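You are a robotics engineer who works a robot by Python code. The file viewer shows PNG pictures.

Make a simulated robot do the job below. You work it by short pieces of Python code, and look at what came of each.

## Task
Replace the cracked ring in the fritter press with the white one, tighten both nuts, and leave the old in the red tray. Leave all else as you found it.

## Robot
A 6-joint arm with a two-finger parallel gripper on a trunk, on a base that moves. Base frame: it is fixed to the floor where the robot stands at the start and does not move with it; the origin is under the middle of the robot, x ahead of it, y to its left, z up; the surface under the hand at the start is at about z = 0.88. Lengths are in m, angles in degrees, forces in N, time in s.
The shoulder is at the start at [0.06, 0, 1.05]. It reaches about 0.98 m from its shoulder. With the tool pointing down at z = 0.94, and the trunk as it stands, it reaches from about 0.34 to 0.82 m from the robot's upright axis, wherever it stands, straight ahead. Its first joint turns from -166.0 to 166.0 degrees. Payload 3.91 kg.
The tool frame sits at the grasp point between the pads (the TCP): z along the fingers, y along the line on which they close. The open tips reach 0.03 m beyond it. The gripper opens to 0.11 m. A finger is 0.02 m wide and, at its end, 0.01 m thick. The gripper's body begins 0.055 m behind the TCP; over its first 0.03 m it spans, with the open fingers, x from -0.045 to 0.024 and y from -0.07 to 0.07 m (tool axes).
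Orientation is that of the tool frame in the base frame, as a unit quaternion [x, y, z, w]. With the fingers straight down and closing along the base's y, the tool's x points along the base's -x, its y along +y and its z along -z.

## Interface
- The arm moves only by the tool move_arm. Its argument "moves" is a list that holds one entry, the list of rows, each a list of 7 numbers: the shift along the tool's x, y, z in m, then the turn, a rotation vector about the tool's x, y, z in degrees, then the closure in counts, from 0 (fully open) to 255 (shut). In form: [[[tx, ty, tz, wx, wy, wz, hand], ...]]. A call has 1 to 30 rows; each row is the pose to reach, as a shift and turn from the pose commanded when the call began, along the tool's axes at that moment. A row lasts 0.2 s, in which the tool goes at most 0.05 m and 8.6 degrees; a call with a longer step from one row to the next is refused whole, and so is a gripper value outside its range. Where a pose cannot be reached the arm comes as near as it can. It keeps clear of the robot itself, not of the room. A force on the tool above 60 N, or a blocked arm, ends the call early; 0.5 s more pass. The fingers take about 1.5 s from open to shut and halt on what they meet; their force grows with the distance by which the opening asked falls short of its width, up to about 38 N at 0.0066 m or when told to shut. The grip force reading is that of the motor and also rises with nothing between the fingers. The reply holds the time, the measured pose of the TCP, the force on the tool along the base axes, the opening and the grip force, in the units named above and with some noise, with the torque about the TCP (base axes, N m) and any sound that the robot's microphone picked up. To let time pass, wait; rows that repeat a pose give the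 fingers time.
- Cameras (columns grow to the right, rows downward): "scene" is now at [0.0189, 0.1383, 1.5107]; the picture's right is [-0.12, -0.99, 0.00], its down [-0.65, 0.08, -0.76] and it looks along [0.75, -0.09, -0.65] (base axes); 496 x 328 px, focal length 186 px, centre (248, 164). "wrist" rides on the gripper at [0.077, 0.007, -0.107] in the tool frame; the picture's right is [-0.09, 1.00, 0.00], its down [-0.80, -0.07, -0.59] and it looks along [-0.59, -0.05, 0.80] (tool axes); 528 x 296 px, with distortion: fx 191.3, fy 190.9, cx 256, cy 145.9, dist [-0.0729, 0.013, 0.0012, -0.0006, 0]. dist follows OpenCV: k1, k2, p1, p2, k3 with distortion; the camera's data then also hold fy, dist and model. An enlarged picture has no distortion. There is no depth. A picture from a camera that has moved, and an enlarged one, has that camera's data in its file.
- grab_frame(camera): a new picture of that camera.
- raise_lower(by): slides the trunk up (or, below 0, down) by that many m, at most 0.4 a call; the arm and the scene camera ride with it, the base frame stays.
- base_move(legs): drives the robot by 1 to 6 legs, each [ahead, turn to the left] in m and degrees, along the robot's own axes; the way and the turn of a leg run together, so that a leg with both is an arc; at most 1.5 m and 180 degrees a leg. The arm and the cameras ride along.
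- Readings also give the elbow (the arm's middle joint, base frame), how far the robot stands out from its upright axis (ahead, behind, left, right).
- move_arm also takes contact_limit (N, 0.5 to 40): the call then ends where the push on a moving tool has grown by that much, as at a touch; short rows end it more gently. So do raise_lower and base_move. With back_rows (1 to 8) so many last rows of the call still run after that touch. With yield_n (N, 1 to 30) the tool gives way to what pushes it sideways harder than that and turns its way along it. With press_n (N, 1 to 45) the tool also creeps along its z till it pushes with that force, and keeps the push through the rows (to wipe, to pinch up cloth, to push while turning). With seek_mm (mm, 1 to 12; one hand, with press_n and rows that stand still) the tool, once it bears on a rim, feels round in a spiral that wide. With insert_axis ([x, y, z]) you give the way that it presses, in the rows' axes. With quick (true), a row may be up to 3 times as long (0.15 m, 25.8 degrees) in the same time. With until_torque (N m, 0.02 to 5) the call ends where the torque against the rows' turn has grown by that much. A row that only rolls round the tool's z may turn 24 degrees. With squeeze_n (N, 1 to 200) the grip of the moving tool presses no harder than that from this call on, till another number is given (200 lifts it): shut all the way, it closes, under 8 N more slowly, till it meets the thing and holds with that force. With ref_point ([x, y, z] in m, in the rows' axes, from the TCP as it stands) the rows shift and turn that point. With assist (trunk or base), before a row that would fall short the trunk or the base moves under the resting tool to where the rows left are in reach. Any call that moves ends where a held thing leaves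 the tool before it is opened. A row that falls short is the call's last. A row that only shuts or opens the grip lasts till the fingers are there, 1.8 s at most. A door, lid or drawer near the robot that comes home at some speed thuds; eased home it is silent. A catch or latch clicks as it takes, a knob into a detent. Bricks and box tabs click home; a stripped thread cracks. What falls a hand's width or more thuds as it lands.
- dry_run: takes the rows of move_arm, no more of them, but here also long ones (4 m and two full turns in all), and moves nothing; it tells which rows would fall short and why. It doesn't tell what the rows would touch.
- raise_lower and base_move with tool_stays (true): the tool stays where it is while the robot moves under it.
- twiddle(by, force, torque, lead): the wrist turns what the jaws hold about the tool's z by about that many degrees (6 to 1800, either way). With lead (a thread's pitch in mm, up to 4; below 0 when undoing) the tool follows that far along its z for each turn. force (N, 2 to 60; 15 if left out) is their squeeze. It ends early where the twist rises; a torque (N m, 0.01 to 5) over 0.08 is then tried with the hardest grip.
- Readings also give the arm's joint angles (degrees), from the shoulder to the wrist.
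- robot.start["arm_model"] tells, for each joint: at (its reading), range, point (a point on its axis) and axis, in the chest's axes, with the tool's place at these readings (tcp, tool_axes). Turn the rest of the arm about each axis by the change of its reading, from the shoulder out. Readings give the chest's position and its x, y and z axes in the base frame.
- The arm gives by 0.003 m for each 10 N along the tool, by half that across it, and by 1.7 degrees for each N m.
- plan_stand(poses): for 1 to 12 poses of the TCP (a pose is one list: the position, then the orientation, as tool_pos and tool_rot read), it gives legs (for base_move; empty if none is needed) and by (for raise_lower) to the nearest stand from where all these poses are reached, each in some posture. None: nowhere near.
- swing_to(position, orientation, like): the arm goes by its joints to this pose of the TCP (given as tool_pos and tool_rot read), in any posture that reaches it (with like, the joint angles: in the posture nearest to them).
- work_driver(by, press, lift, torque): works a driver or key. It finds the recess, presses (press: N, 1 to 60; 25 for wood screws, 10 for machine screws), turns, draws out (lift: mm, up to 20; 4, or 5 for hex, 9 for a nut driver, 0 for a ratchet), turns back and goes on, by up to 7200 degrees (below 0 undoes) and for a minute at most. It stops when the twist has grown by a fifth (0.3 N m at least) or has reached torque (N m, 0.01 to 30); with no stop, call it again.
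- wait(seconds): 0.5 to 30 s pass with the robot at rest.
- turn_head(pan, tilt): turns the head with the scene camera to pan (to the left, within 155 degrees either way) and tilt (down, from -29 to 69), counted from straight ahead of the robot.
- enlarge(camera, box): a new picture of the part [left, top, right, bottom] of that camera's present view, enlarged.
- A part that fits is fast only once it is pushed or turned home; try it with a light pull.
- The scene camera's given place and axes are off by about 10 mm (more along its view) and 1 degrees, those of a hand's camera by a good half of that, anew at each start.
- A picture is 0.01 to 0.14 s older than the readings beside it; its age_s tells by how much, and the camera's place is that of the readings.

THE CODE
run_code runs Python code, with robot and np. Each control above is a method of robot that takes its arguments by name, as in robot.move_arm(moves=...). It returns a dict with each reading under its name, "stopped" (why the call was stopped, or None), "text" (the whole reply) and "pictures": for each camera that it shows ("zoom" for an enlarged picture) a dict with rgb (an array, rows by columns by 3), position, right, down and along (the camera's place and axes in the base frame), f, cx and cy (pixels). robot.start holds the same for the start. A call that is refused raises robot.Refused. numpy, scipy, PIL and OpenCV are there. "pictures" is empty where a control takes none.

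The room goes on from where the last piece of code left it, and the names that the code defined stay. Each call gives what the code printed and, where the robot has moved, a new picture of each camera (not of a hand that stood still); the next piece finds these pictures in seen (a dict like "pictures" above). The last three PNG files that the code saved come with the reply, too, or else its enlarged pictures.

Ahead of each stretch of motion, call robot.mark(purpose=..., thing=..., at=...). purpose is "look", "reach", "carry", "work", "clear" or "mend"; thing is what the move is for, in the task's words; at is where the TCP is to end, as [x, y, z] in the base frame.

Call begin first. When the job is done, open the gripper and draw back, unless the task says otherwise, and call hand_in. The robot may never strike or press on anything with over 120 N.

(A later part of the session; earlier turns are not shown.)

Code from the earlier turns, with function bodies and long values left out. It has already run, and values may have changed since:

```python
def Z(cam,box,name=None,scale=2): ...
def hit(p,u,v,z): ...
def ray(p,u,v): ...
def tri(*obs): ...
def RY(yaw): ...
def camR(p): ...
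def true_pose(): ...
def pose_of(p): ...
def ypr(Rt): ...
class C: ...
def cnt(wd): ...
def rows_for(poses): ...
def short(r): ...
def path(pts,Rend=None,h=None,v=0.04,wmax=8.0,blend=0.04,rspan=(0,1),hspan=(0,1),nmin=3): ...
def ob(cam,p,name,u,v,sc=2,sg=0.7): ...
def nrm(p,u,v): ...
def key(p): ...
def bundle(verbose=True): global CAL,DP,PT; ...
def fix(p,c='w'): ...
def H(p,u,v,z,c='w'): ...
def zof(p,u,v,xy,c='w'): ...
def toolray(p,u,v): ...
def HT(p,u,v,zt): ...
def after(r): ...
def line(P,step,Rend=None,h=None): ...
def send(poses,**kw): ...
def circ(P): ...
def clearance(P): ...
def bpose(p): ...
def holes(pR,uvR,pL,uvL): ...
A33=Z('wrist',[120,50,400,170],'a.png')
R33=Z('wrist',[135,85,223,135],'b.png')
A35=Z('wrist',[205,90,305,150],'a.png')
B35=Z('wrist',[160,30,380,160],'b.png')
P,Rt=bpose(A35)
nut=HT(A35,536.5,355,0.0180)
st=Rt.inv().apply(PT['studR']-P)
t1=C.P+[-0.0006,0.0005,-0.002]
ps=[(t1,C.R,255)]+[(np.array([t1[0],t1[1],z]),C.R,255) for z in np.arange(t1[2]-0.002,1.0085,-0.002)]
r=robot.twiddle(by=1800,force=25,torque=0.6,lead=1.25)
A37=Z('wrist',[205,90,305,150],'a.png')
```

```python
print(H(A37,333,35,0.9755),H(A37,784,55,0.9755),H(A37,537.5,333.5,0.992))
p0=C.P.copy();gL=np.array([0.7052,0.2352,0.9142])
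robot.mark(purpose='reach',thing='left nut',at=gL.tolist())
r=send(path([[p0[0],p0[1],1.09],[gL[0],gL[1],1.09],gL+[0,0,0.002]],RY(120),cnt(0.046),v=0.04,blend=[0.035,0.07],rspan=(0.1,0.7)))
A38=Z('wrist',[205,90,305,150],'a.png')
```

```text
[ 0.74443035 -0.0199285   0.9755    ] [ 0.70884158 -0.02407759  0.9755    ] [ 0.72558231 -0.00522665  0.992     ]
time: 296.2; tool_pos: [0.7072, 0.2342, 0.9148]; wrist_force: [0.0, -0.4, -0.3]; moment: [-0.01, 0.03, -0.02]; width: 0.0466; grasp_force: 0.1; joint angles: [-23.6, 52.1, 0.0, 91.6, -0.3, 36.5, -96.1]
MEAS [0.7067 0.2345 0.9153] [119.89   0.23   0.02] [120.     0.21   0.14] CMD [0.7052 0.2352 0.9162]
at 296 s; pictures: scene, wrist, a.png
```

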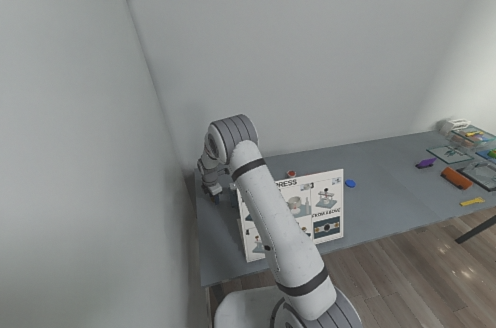

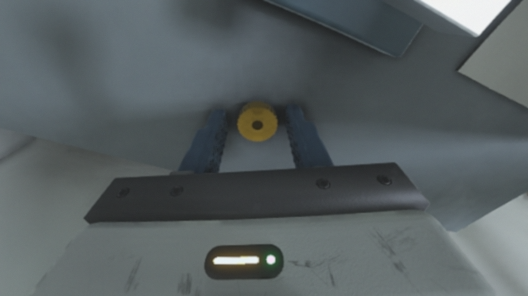

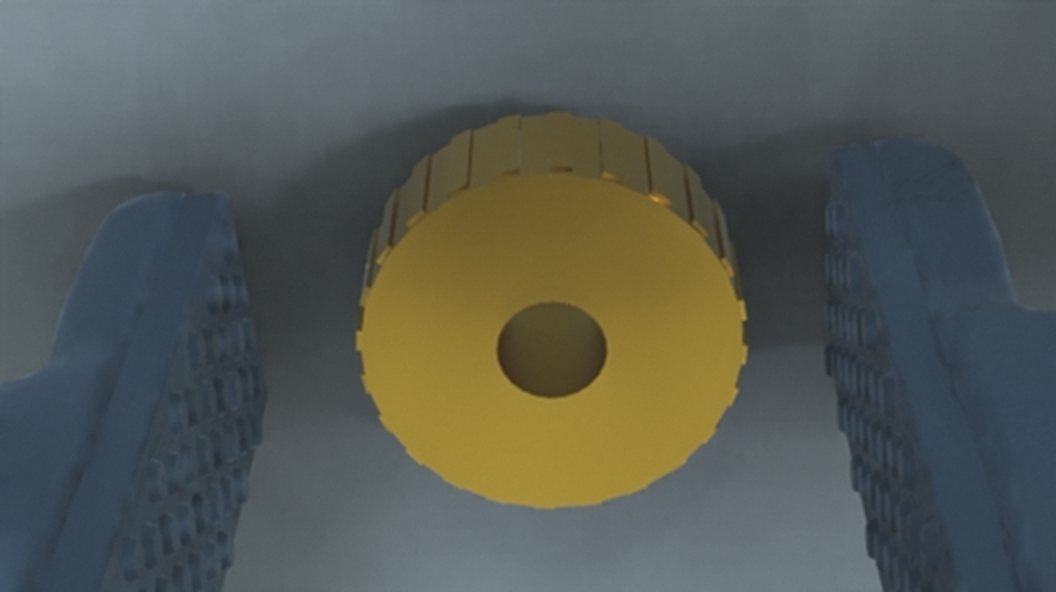

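```python
print(HT(A38,552,349.5,0.019))
tg=C.P+[-0.0003,0,-0.001]
r=send([(tg,C.R,cnt(0.04)),(tg,C.R,255)],squeeze_n=20)
assert 0.026<r['width']<0.031
sL=np.array([0.7088,0.1335])
robot.mark(purpose='carry',thing='left nut',at=[*sL,1.016])
r=send(path([[tg[0],tg[1],1.062],[*sL,1.062],[*sL,1.032]],RY(60),v=0.03,blend=[0.05,0.025],rspan=(0.2,0.95)))
A39=Z('wrist',[205,90,305,150],'a.png');B39=Z('wrist',[130,0,380,160],'b.png')
```

```text
[-0.00050408  0.00114418  0.019     ]
time: 297.5; tool_pos: [0.7059, 0.2362, 0.9137]; wrist_force: [0.3, -0.3, 0.4]; moment: [-0.01, -0.03, 0.01]; width: 0.0291; grasp_force: 17.2; joint angles: [-23.7, 52.2, 0.0, 91.6, -0.4, 36.5, -96.0]
MEAS [0.7065 0.2355 0.9143] [119.92   0.2    0.26] [120.     0.17   0.3 ] CMD [0.7049 0.2352 0.9152]
time: 300.6; tool_pos: [0.7107, 0.1326, 1.0304]; wrist_force: [0.4, -0.7, -0.8]; moment: [0.01, -0.01, -0.02]; width: 0.0291; grasp_force: 17.3; joint angles: [-13.7, 37.6, 0.0, 98.0, 0.1, 44.7, -46.1]
MEAS [0.71   0.1327 1.031 ] [59.74  0.08  0.09] [59.85  0.24  0.27] CMD [0.7088 0.1335 1.032 ]
at 301 s; pictures: scene, wrist, a.png, b.png
```

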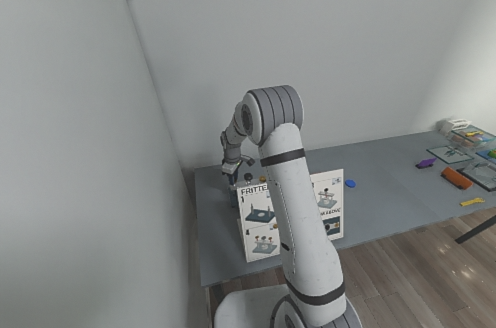

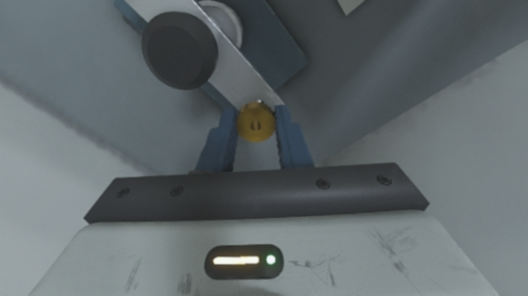

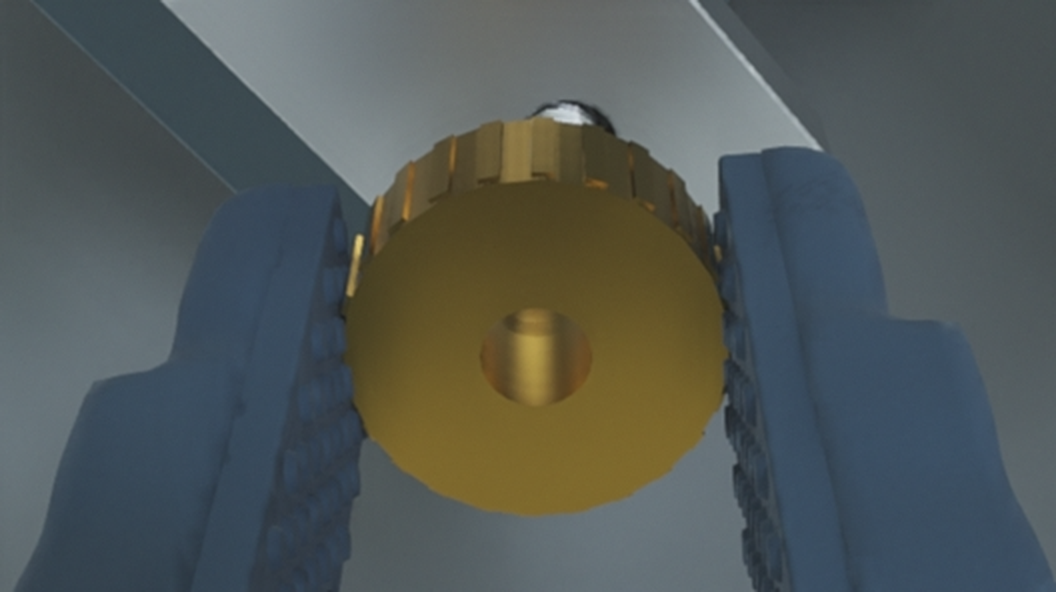

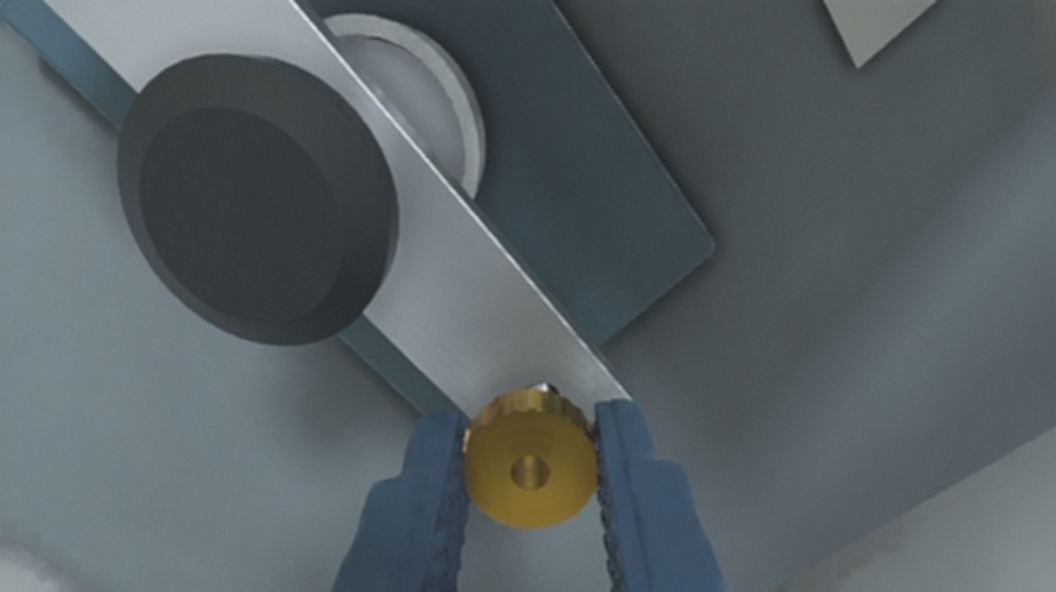

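```python
P=C.M;Rt=pose_of(A39)[1]
nut=HT(A39,536,356.5,0.0180);st=Rt.inv().apply(PT['studL']-P)
print('nut',nut,'stud',st,'shift base',Rt.apply([*(st-nut)[:2],0]))
f=HT(A39,568,105,P[2]-0.9763);print('stud foot',f, Rt.apply([f[0]-0.005-nut[0],f[1]-0.0005-nut[1],0]))
```

```text
nut [-0.0004506  -0.00009375  0.018     ] stud [0.00049997 0.00124652 0.04025835] shift base [-0.00163665 -0.00014578  0.00000332]
stud foot [0.0043557  0.00297855 0.05474115] [-0.00212432  0.0014634   0.00000356]
at 301 s; pictures: none, as the robot has not moved
```

```python
t1=C.P+[-0.0008,0.0005,-0.0015]
ps=[(t1,C.R,255)]+[(np.array([t1[0],t1[1],z]),C.R,255) for z in np.arange(t1[2]-0.002,1.0085,-0.002)]
r=send(ps,contact_limit=5)
A40=Z('wrist',[205,90,305,150],'a.png')
```

```text
time: 303.2; tool_pos: [0.7088, 0.1338, 1.0141]; wrist_force: [-0.9, -0.9, -2.3]; moment: [-0.01, -0.04, -0.02]; width: 0.0289; grasp_force: 17.1; joint angles: [-13.8, 38.9, 0.0, 98.6, 0.1, 42.7, -46.1]; stopped in row 11: the force on the tool changed by as much as was asked; the commanded pose now lies on the row's line, as far along as the tool got
MEAS [0.7088 0.1332 1.0144] [59.74  0.12  0.16] [60.    0.14  0.21] CMD [0.708  0.134  1.0144]
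at 303 s; pictures: scene, wrist, a.png
```

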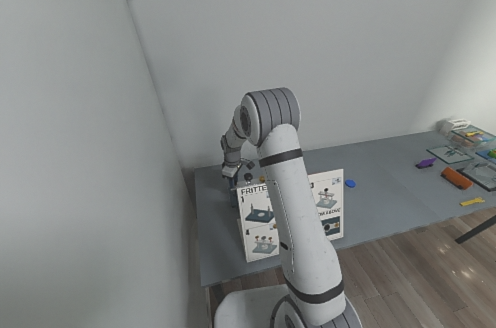

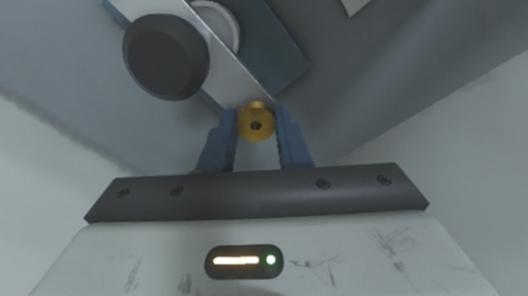

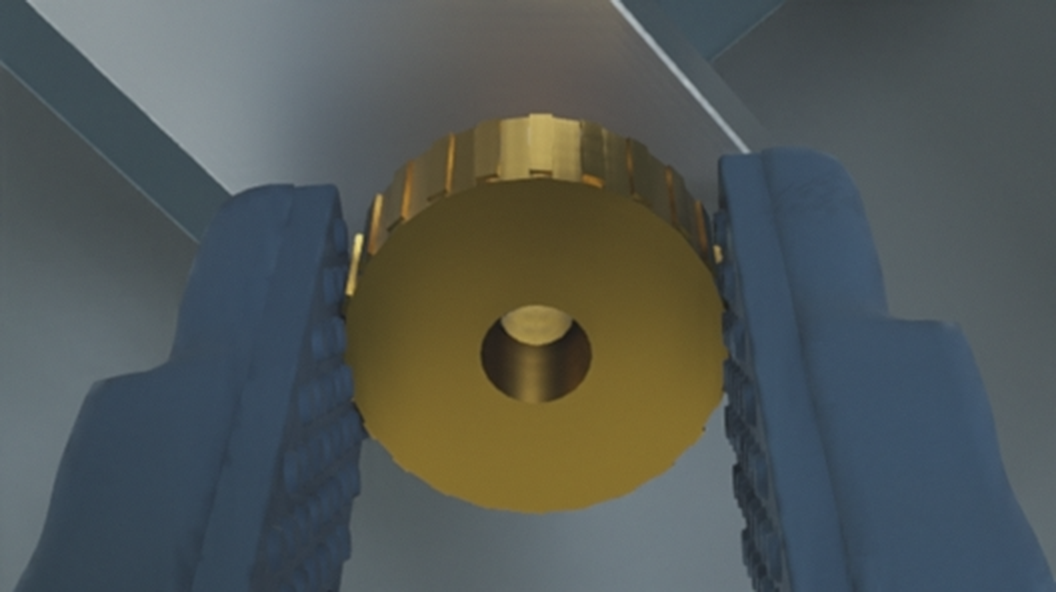

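```python
robot.mark(purpose='work',thing='left nut',at=[0.7085,0.133,1.010])
r=robot.twiddle(by=1800,force=25,torque=0.6,lead=1.25)
after(r)
A41=Z('wrist',[205,90,305,150],'a.png')
```

```text
time: 366.5
tool_pos: [0.7102, 0.1337, 1.0088]
wrist_force: [-0.2, -0.2, -0.6]
mean force: [-0.3, -0.23, -0.2]
moment: [0.0, 0.0, 0.01]
width: 0.0447
grasp_force: 0.1
joint angles: [-13.9, 39.7, 0.0, 98.4, -0.1, 42.3, -4.5]
stops so far: 1
fingers rolled: 1470.0
strokes: 11
stopped: it turns too hard, or the strokes slip, at about 0.44 N m
TRUE [0.7096 0.1319 1.0086] [18.34  0.42 -0.13]
at 367 s; pictures: scene, wrist, a.png
```

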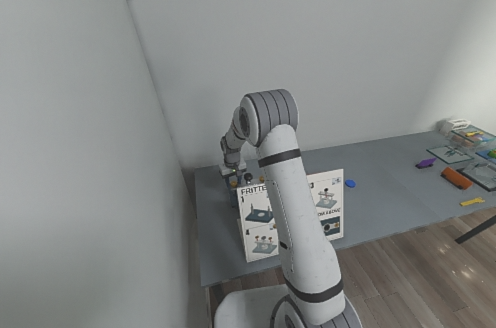

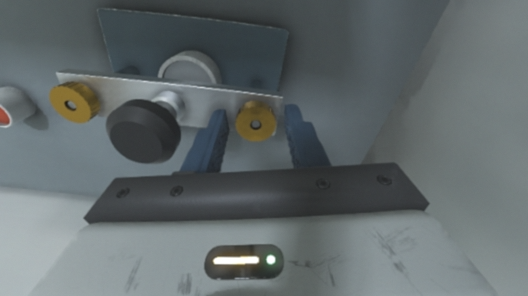

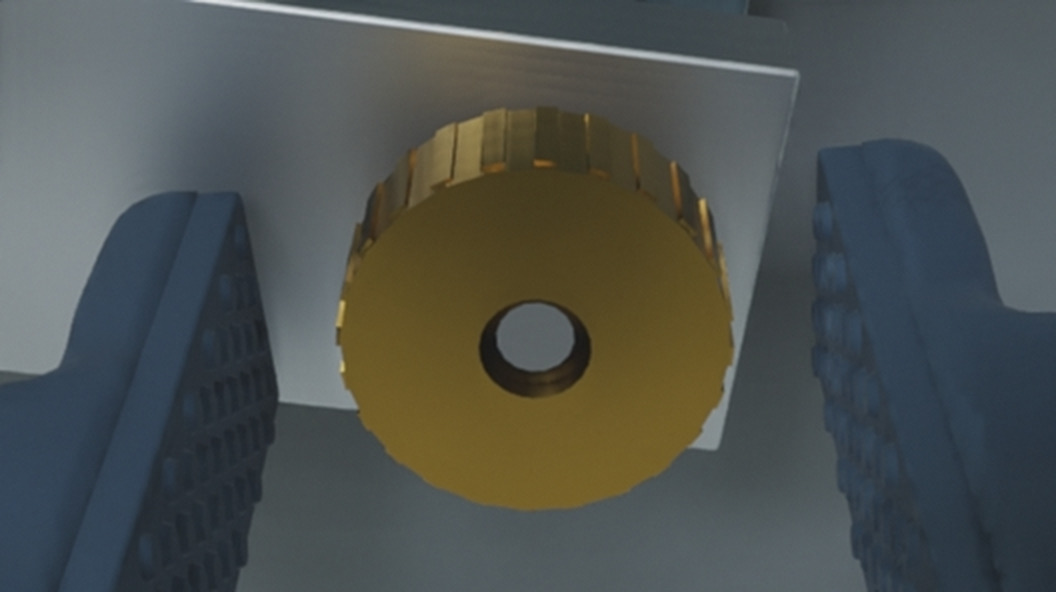

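```python
p0=C.P.copy();end=[0.70,0.06,1.24]
robot.mark(purpose='clear',thing='fritter press',at=end)
r=send(path([[p0[0],p0[1],1.14],end],RY(7),0,v=0.04,blend=0.06,rspan=(0.3,1),hspan=(0.35,1)))
F1=Z('wrist',[190,10,330,100],'a.png');F2=Z('wrist',[0,0,400,170],'b.png');F3=Z('scene',[180,150,360,280],'c.png')
```

```text
time: 369.0; tool_pos: [0.7008, 0.0603, 1.2392]; wrist_force: [-0.3, 0.6, 0.1]; moment: [0.04, -0.01, 0.01]; width: 0.1081; grasp_force: 1.7; joint angles: [-6.4, 20.8, 0.0, 89.9, 0.0, 69.4, -1.1]
MEAS [0.7006 0.0598 1.2394] [ 7.47  0.11 -0.2 ] [7.45 0.11 0.01] CMD [0.7  0.06 1.24]
at 369 s; pictures: scene, wrist, a.png, b.png, c.png
```

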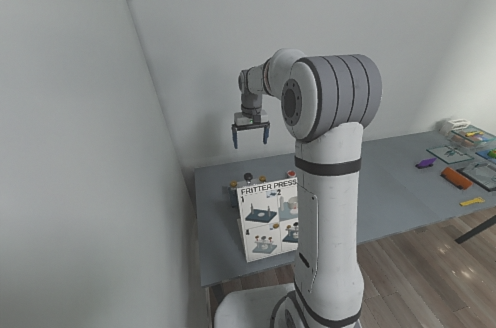

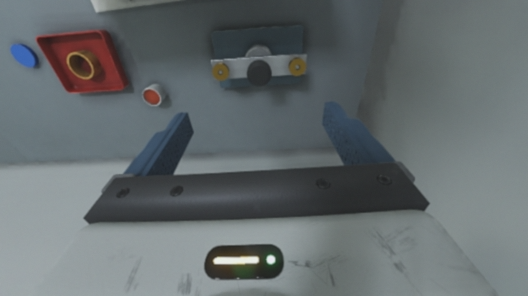

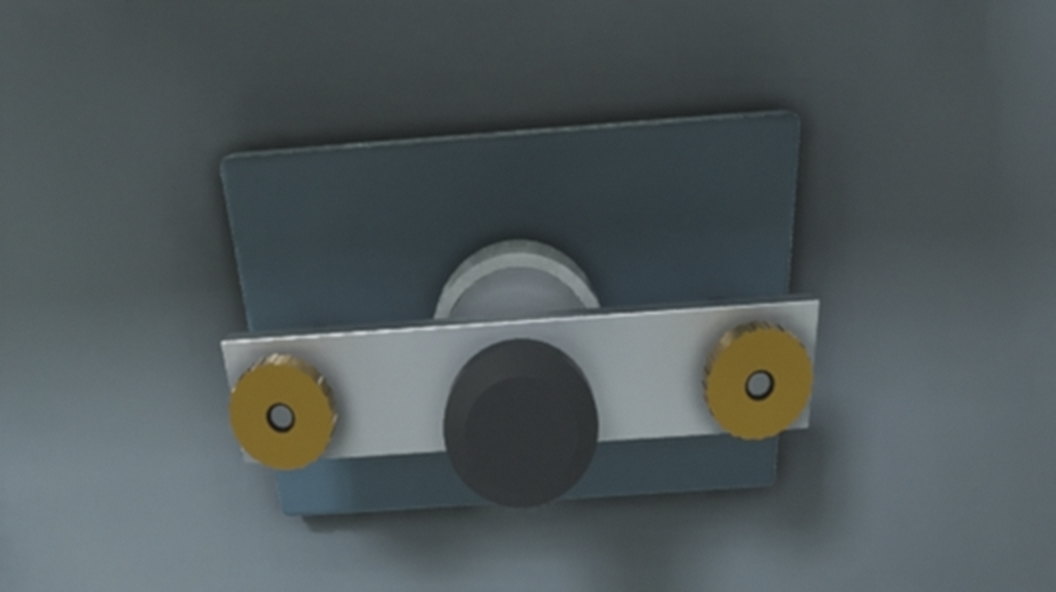

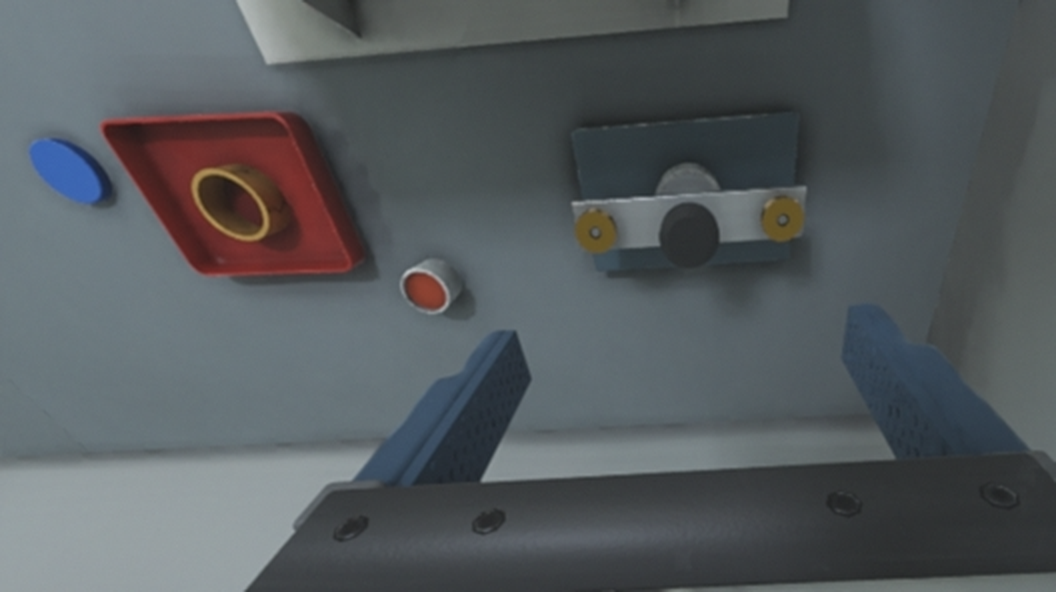

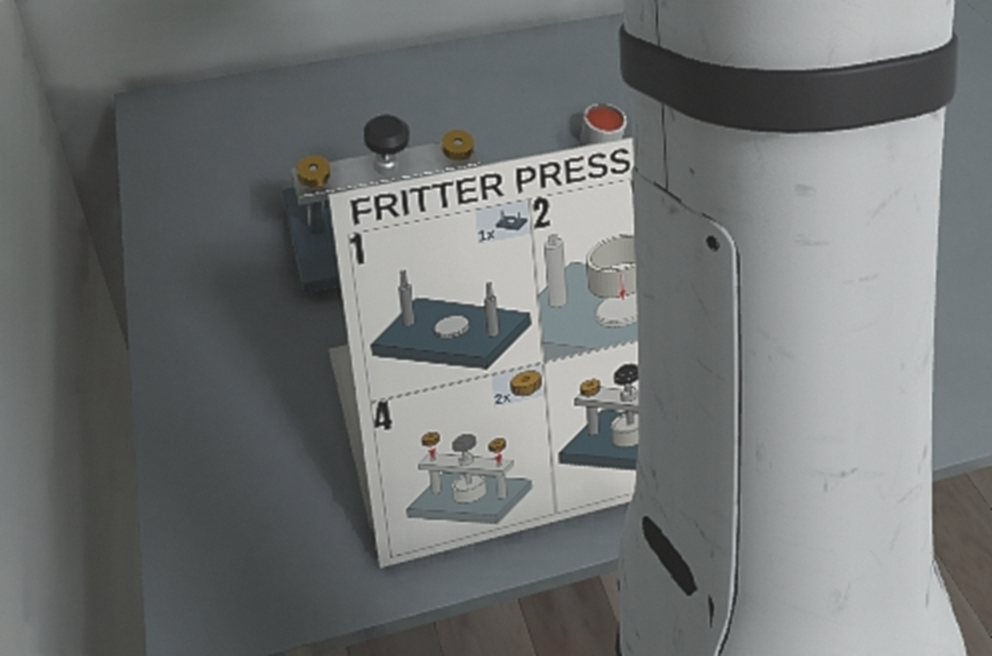

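Request:
hand_in()

```text
Handed in.
```

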